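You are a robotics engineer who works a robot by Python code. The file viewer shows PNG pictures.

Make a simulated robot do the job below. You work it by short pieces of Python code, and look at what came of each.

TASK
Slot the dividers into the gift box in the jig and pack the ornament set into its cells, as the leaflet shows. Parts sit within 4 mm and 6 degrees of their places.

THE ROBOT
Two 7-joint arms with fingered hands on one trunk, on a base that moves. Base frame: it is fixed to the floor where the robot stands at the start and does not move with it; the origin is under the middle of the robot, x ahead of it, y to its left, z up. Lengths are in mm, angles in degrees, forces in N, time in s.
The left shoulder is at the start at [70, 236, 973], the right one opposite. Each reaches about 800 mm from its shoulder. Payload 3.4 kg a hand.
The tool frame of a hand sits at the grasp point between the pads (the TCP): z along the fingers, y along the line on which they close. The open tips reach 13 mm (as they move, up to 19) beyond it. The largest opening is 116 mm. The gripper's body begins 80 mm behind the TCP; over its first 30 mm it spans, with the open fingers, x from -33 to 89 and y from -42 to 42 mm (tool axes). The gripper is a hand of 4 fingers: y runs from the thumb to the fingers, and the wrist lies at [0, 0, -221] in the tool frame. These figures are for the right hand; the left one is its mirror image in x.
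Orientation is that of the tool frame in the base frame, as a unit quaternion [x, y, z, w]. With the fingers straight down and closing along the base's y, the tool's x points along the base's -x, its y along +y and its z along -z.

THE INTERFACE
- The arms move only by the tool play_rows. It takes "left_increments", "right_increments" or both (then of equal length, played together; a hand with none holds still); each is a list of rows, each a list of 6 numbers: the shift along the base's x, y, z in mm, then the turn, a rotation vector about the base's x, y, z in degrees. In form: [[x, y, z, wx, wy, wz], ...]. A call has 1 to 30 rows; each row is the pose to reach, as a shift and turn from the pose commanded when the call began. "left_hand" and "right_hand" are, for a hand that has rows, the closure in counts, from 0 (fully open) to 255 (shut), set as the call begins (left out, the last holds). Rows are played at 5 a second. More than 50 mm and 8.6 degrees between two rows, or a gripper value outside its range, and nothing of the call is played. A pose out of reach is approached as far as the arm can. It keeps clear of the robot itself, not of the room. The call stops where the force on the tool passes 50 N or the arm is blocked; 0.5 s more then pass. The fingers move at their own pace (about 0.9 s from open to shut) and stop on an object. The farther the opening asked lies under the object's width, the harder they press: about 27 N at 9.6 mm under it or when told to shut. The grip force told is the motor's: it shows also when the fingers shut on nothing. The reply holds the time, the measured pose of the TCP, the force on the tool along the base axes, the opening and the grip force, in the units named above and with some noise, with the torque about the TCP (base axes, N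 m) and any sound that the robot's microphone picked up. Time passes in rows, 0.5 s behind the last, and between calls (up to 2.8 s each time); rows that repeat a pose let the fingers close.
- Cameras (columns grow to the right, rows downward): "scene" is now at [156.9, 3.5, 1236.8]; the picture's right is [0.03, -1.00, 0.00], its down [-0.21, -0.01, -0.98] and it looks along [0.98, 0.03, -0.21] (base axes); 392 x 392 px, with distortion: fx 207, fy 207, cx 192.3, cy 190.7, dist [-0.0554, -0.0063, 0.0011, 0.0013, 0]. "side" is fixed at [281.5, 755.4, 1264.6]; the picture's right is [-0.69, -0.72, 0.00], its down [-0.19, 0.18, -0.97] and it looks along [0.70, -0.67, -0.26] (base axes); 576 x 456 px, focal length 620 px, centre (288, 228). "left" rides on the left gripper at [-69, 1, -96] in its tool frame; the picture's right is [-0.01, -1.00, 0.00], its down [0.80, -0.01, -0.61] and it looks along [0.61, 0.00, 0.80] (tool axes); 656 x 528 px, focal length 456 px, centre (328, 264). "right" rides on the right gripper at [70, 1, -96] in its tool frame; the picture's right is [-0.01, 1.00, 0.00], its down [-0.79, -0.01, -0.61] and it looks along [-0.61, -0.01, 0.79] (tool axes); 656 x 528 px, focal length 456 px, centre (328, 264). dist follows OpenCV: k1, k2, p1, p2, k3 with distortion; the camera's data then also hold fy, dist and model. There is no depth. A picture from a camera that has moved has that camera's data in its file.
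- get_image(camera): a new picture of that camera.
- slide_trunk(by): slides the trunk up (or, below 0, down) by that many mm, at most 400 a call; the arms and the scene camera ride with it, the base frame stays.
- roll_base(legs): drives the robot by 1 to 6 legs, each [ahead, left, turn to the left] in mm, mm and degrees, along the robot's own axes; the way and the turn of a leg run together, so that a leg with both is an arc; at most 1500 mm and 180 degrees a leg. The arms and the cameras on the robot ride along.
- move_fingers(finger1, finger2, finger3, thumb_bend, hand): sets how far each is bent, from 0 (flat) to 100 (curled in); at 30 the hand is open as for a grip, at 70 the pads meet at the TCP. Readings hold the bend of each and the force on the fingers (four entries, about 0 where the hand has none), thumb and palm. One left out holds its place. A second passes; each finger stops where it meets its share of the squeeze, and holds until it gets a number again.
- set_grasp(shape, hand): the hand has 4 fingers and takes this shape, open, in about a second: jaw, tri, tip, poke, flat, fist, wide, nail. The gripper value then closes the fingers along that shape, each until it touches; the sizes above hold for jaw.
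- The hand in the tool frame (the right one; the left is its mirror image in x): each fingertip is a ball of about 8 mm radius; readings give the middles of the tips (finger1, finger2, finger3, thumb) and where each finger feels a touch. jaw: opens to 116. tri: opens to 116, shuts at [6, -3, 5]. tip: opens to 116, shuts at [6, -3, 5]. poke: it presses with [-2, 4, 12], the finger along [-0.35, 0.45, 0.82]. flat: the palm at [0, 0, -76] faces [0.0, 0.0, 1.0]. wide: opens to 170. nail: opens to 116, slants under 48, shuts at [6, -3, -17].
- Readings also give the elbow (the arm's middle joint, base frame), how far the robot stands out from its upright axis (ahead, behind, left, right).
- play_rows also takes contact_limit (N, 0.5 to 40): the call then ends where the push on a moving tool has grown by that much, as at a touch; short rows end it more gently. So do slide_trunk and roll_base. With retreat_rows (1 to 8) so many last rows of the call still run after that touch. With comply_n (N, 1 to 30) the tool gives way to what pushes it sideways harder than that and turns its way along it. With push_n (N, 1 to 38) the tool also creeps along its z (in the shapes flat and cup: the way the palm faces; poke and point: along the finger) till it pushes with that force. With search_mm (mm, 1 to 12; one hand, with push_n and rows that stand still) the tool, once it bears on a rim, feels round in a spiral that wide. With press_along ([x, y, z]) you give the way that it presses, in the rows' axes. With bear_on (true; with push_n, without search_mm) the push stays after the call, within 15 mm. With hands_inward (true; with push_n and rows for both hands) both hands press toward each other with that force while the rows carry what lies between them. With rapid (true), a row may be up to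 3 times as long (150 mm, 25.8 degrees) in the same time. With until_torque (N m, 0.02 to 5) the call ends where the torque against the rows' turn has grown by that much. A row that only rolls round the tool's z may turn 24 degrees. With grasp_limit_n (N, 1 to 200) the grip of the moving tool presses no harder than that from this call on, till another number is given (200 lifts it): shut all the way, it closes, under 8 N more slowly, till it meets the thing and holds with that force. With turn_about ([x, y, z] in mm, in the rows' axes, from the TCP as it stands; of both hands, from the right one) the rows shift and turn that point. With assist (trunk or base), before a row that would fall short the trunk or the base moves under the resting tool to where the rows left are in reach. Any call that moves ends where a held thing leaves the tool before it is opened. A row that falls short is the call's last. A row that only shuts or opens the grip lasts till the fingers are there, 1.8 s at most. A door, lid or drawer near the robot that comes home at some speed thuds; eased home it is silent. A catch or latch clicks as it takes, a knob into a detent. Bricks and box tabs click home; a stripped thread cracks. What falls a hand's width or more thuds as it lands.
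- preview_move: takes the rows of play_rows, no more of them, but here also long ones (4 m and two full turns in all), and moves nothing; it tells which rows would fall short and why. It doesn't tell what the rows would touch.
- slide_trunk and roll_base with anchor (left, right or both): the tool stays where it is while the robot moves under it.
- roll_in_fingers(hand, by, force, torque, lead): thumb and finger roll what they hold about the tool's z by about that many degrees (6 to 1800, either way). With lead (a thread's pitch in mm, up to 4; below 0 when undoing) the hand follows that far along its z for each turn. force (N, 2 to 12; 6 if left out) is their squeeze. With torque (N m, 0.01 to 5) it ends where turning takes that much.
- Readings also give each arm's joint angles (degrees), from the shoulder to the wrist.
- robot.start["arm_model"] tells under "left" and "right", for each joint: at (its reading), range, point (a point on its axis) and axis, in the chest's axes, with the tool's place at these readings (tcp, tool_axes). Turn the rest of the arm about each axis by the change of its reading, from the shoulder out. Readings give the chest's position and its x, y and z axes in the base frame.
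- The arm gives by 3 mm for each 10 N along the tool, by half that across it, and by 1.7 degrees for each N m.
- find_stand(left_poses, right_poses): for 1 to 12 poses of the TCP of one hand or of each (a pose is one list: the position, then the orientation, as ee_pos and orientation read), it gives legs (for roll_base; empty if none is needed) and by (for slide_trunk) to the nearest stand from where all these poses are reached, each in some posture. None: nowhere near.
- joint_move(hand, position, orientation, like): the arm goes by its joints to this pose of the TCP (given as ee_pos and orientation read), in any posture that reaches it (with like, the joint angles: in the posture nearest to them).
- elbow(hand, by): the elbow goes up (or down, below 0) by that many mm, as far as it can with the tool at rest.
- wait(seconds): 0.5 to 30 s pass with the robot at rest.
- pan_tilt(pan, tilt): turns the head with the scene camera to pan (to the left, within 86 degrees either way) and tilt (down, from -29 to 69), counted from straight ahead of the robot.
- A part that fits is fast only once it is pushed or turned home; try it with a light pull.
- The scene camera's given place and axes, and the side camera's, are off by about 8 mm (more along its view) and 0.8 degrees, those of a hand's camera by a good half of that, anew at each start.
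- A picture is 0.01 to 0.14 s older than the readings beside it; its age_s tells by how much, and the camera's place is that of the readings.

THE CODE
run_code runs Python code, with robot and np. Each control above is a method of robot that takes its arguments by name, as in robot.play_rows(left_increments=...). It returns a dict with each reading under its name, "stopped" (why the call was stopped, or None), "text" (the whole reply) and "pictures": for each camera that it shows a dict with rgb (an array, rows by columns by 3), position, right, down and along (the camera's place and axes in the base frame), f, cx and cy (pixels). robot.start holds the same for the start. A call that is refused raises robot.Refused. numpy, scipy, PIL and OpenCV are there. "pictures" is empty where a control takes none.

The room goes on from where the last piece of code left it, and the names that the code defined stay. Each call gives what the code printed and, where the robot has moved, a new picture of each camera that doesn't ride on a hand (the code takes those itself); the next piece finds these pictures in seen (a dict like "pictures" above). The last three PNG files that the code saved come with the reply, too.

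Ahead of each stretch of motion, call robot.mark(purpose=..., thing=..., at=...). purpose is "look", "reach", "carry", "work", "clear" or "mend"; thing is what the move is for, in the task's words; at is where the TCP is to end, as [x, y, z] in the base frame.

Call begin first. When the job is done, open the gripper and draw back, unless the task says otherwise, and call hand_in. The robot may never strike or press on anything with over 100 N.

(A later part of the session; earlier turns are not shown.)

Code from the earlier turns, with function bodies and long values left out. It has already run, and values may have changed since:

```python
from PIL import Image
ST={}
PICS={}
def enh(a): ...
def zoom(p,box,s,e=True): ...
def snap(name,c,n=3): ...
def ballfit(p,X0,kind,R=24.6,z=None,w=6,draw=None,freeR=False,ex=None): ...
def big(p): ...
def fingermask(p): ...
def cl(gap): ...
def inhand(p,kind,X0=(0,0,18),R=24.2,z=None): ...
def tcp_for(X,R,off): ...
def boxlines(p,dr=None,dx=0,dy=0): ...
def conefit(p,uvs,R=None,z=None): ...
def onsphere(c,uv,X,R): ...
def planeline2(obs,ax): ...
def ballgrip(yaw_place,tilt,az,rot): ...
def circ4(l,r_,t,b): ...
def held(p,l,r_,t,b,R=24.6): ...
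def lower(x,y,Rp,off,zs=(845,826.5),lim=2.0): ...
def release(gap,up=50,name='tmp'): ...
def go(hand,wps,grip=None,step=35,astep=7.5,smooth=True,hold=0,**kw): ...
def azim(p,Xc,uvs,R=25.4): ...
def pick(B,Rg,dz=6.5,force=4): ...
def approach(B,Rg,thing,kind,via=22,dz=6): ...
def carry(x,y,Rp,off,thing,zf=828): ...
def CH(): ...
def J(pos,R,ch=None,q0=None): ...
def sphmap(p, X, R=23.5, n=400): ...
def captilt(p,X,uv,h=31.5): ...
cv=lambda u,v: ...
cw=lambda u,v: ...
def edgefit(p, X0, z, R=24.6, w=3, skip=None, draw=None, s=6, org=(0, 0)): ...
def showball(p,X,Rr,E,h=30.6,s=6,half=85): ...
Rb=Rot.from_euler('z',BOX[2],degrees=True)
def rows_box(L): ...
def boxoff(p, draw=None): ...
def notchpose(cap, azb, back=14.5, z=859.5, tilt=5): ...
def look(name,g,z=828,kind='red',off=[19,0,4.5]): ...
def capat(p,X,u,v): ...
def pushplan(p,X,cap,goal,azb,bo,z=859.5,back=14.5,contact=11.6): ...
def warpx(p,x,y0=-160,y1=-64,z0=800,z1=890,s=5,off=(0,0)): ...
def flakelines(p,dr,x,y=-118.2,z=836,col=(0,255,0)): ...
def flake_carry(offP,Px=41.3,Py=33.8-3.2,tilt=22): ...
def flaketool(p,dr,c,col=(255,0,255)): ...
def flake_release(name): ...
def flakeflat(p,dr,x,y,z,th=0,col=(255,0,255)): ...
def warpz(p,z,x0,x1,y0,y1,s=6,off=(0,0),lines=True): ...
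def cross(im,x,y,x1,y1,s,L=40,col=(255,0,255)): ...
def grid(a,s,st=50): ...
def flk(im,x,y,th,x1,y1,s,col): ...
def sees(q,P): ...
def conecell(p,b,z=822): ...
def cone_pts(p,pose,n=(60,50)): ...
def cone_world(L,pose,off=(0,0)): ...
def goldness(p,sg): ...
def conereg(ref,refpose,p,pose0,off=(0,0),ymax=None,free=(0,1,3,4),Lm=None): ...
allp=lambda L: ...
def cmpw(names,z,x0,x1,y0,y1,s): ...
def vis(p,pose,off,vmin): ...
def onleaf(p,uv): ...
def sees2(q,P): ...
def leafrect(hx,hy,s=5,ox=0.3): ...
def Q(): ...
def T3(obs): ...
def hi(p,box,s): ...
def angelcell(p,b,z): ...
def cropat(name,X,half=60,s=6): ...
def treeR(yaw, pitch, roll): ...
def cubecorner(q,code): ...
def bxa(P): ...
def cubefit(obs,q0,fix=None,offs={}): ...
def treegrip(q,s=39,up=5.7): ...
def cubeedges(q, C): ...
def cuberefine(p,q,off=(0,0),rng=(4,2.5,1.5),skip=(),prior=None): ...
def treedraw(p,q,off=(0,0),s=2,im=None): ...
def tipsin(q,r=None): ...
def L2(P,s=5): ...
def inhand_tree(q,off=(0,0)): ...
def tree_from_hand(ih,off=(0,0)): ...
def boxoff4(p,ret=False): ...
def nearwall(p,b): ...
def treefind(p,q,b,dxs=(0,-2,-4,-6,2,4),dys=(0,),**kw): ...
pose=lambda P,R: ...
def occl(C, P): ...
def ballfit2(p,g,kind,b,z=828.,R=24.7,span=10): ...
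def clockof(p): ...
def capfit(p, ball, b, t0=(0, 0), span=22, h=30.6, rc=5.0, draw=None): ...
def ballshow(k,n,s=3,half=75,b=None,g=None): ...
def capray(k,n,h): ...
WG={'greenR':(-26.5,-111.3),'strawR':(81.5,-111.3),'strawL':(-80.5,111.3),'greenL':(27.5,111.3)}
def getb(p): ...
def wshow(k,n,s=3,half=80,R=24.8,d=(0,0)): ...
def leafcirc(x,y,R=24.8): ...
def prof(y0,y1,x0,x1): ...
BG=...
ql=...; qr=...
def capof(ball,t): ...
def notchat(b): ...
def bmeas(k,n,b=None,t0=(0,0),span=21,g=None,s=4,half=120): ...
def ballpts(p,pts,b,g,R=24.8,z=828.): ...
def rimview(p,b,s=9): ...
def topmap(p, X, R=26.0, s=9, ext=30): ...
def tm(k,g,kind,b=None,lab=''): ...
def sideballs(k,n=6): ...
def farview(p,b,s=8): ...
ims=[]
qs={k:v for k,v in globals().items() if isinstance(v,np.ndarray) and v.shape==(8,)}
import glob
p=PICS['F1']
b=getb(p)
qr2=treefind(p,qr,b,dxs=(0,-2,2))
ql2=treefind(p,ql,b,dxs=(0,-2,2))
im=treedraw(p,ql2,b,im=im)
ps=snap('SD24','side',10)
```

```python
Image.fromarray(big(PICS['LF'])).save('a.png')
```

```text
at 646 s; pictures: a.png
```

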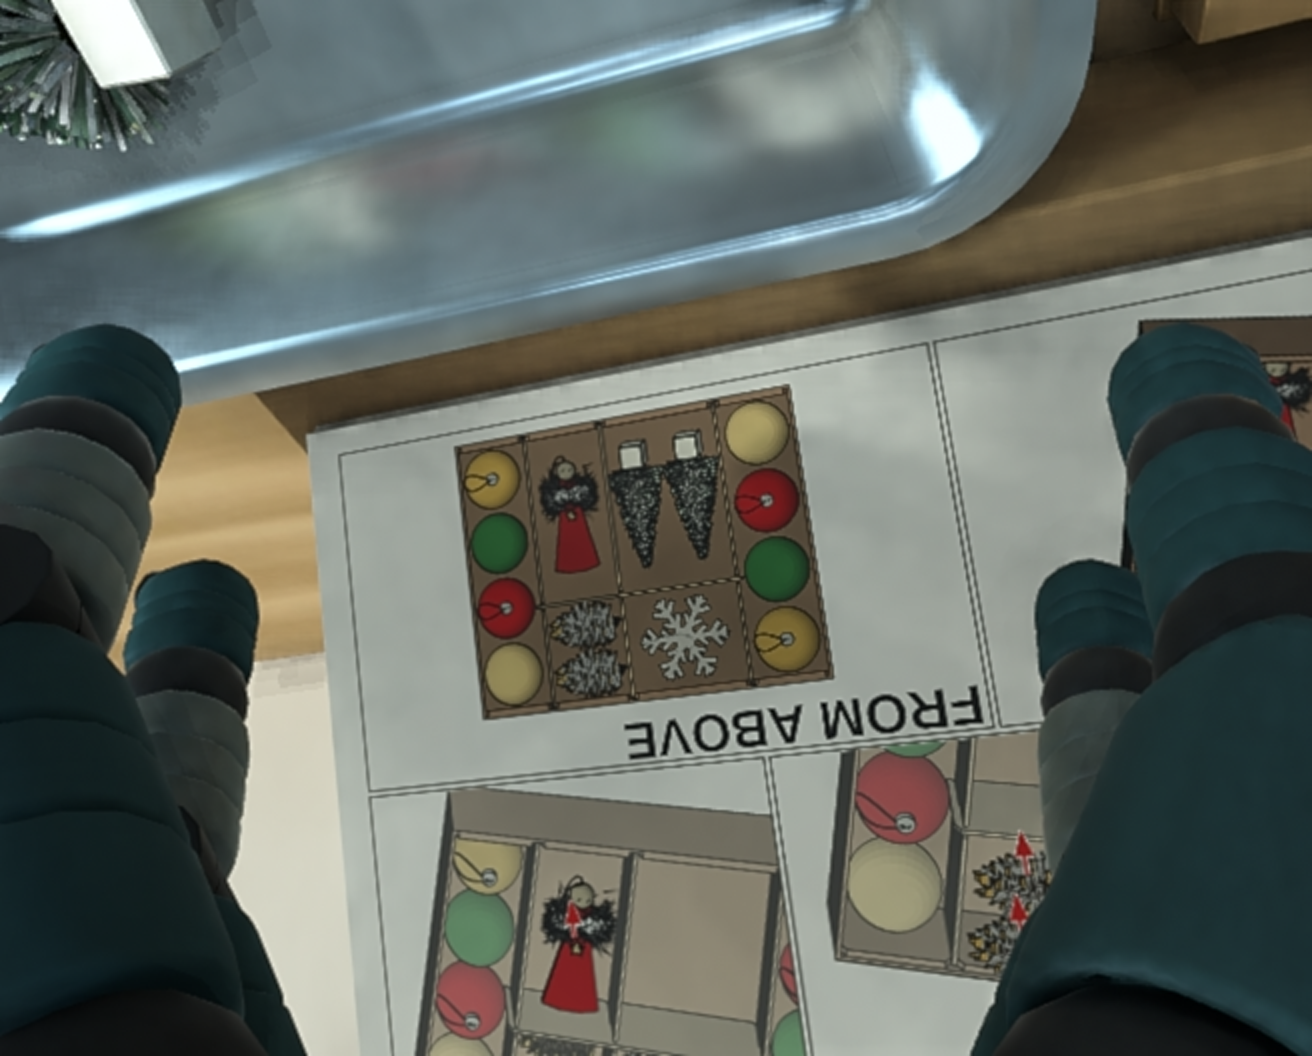

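```python
t,R=ST['left'];P=t+Rb.apply([-75,8,140])
robot.mark(purpose='clear',thing='packed gift box',at=[float(v) for v in P])
r=go('left',[(P,R,30)],hold=1)
p=snap('FIN','left',8);print(boxoff(p));b=getb(p)
Image.fromarray(big(p)).save('a.png')
ims=[]
for n in ('goldL','redL','redR','goldR'):
    try:
        im,ball,tl,_=bmeas('FIN',n,b=b,half=45,s=5,span=9);ims.append(im)
    except Exception as e:print(n,e)
Image.fromarray(np.hstack(ims)).save('b.png')
Image.fromarray(np.hstack([wshow('FIN',n,s=4,half=48) for n in WG])).save('c.png')
```

```text
t 648.2 stop None pos [954.9, 218.9, 1101.5] yaw 94.61 z [-0.028, 0.344, -0.938] F [0.1, -0.1, 0.1] M [0.01, 0.01, 0.01] gap 115.9 gf 0.1 q [50.8, 139.9, -58.7, 129.2, -84.8, 80.2, 18.2]
    ["left joints allow a turn about the tool's z of: [190.0, -150.0]"]
(array([ 0.7, -1.7, -0.2]), 96, 24)
FIN goldL b [ 0.7 -1.7 -0.2] (96, 24) pos [ 80.3 112.8  24.8] (np.float32(2.8648367), np.int64(120)) err [-1.7  0.6] tilt [1.2 0.5] 6.3 cap [ 80.9 113. ] notch [ -49.2   14.6 1090.6]
FIN redL b [ 0.7 -1.7 -0.2] (96, 24) pos [-27.2 113.9  24.8] (np.float32(3.2669854), np.int64(120)) err [-0.4  1.7] tilt [-1.   1.2] 6.7 cap [-27.7 114.5] notch [ -49.2   14.6 1090.6]
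FIN redR b [ 0.7 -1.7 -0.2] (96, 24) pos [  26.6 -110.2   24.8] (np.float32(3.587798), np.int64(86)) err [-1.  1.] tilt [-2.8 -1.5] 6.4 cap [  25.2 -110.9] notch [ -49.2   14.6 1090.6]
FIN goldR b [ 0.7 -1.7 -0.2] (96, 24) pos [ -82.2 -111.3   24.9] (np.float32(2.8310816), np.int64(79)) err [-1.  -0.1] tilt [1.2 0. ] 6.2 cap [ -81.6 -111.3] notch [ -49.2   14.6 1090.6]
at 648 s; pictures: scene, side, a.png, b.png, c.png
```

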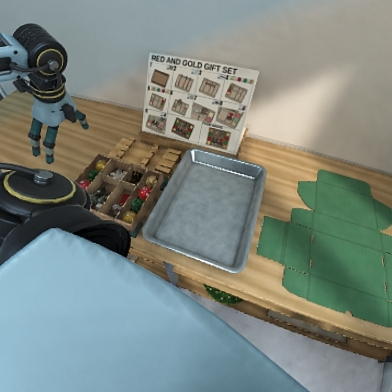

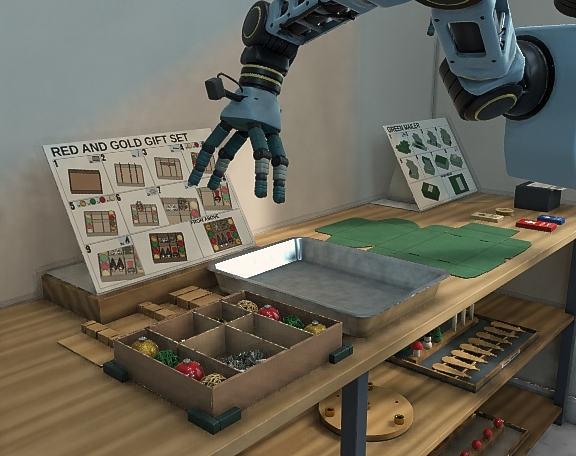

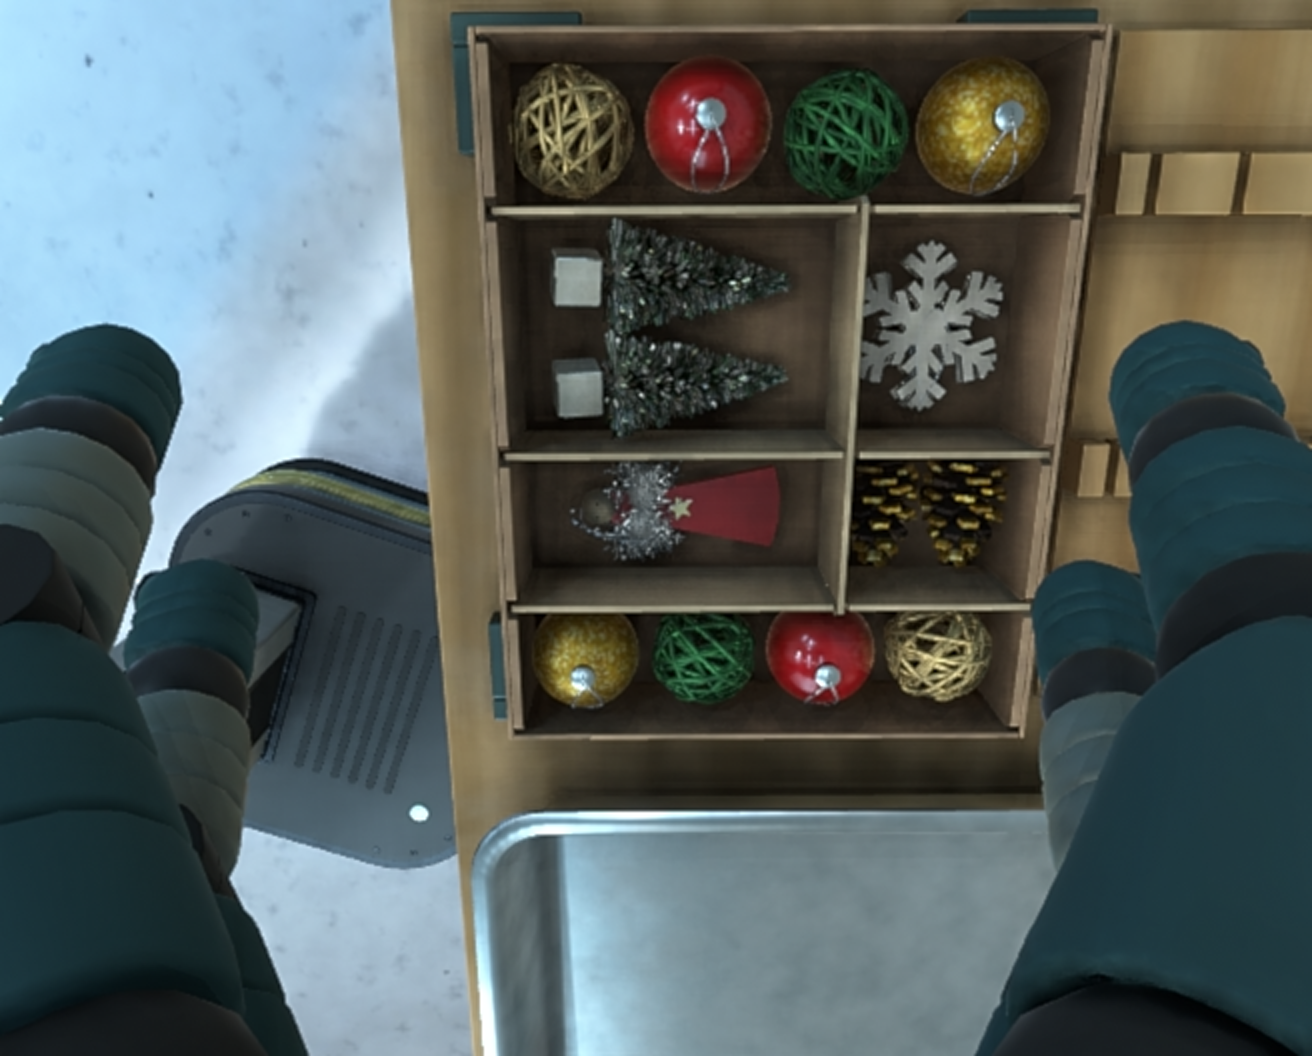

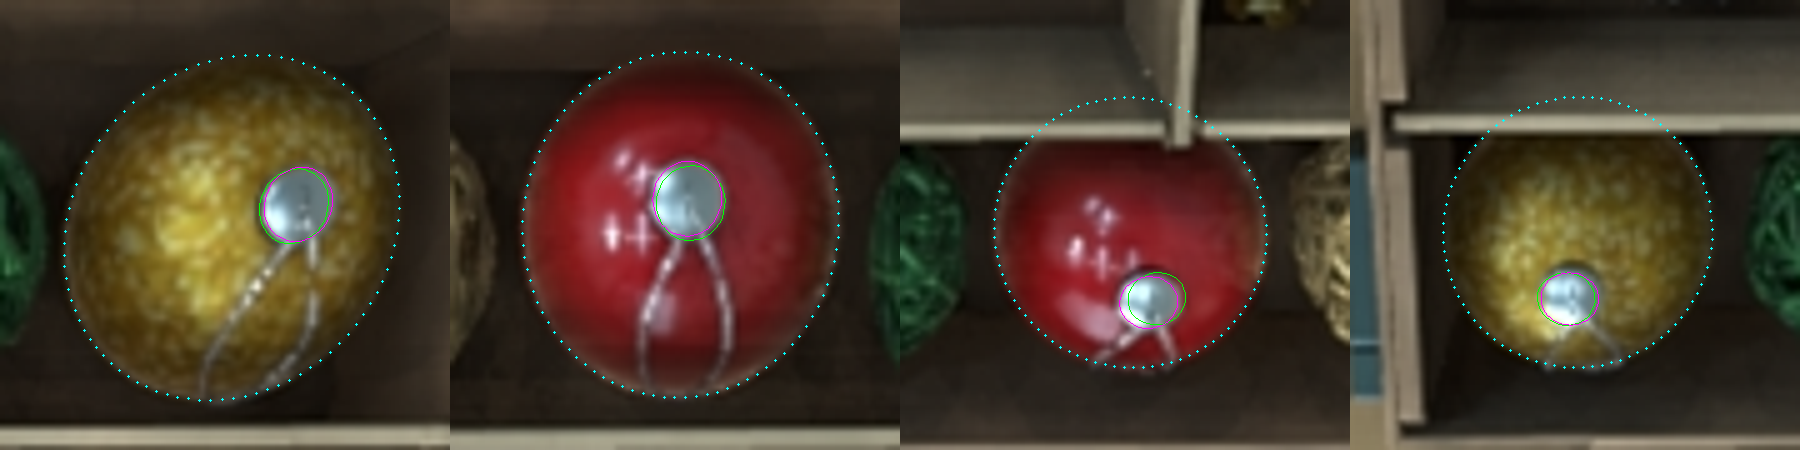

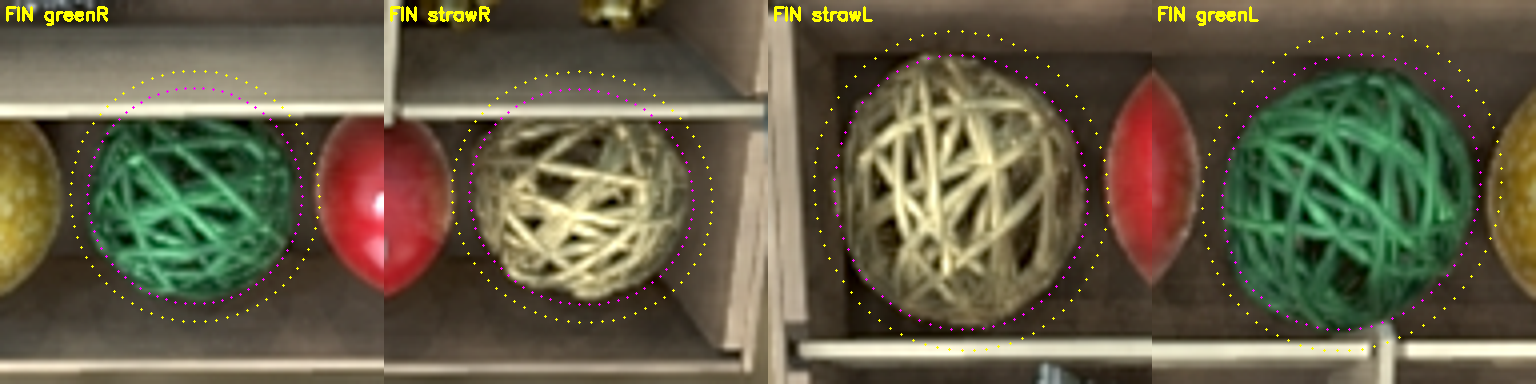

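```python
Image.fromarray(np.hstack([tm('FIN',BG[n][0],BG[n][1],lab=' '+n) for n in ('goldL','redL','redR','goldR')])).save('a.png')
```

```text
at 648 s; pictures: a.png
```

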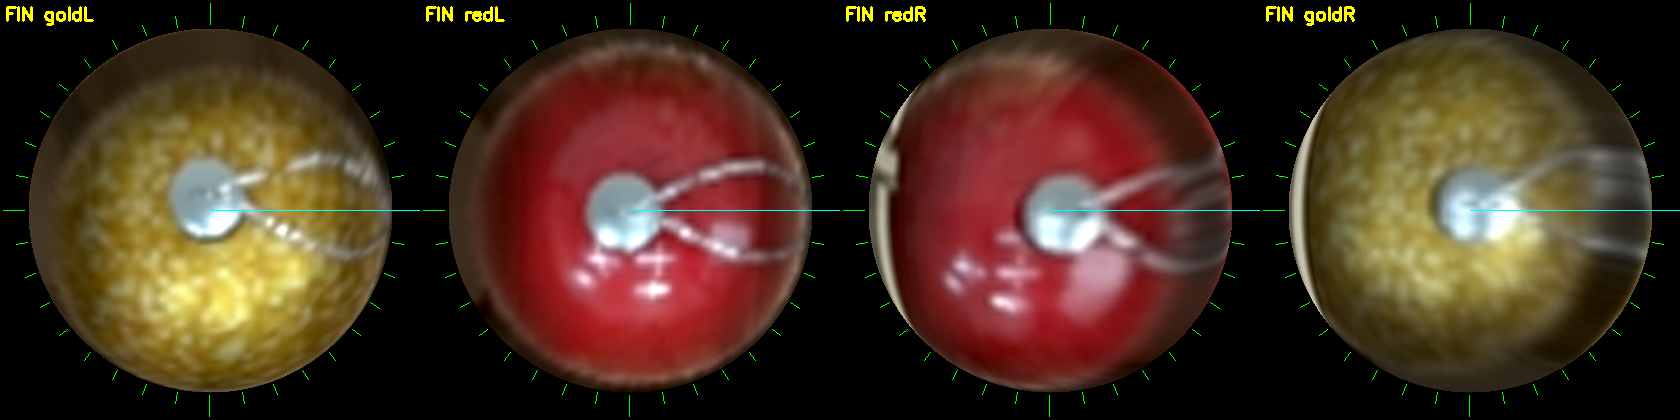

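Request:
hand_in()

```text
Handed in.
```

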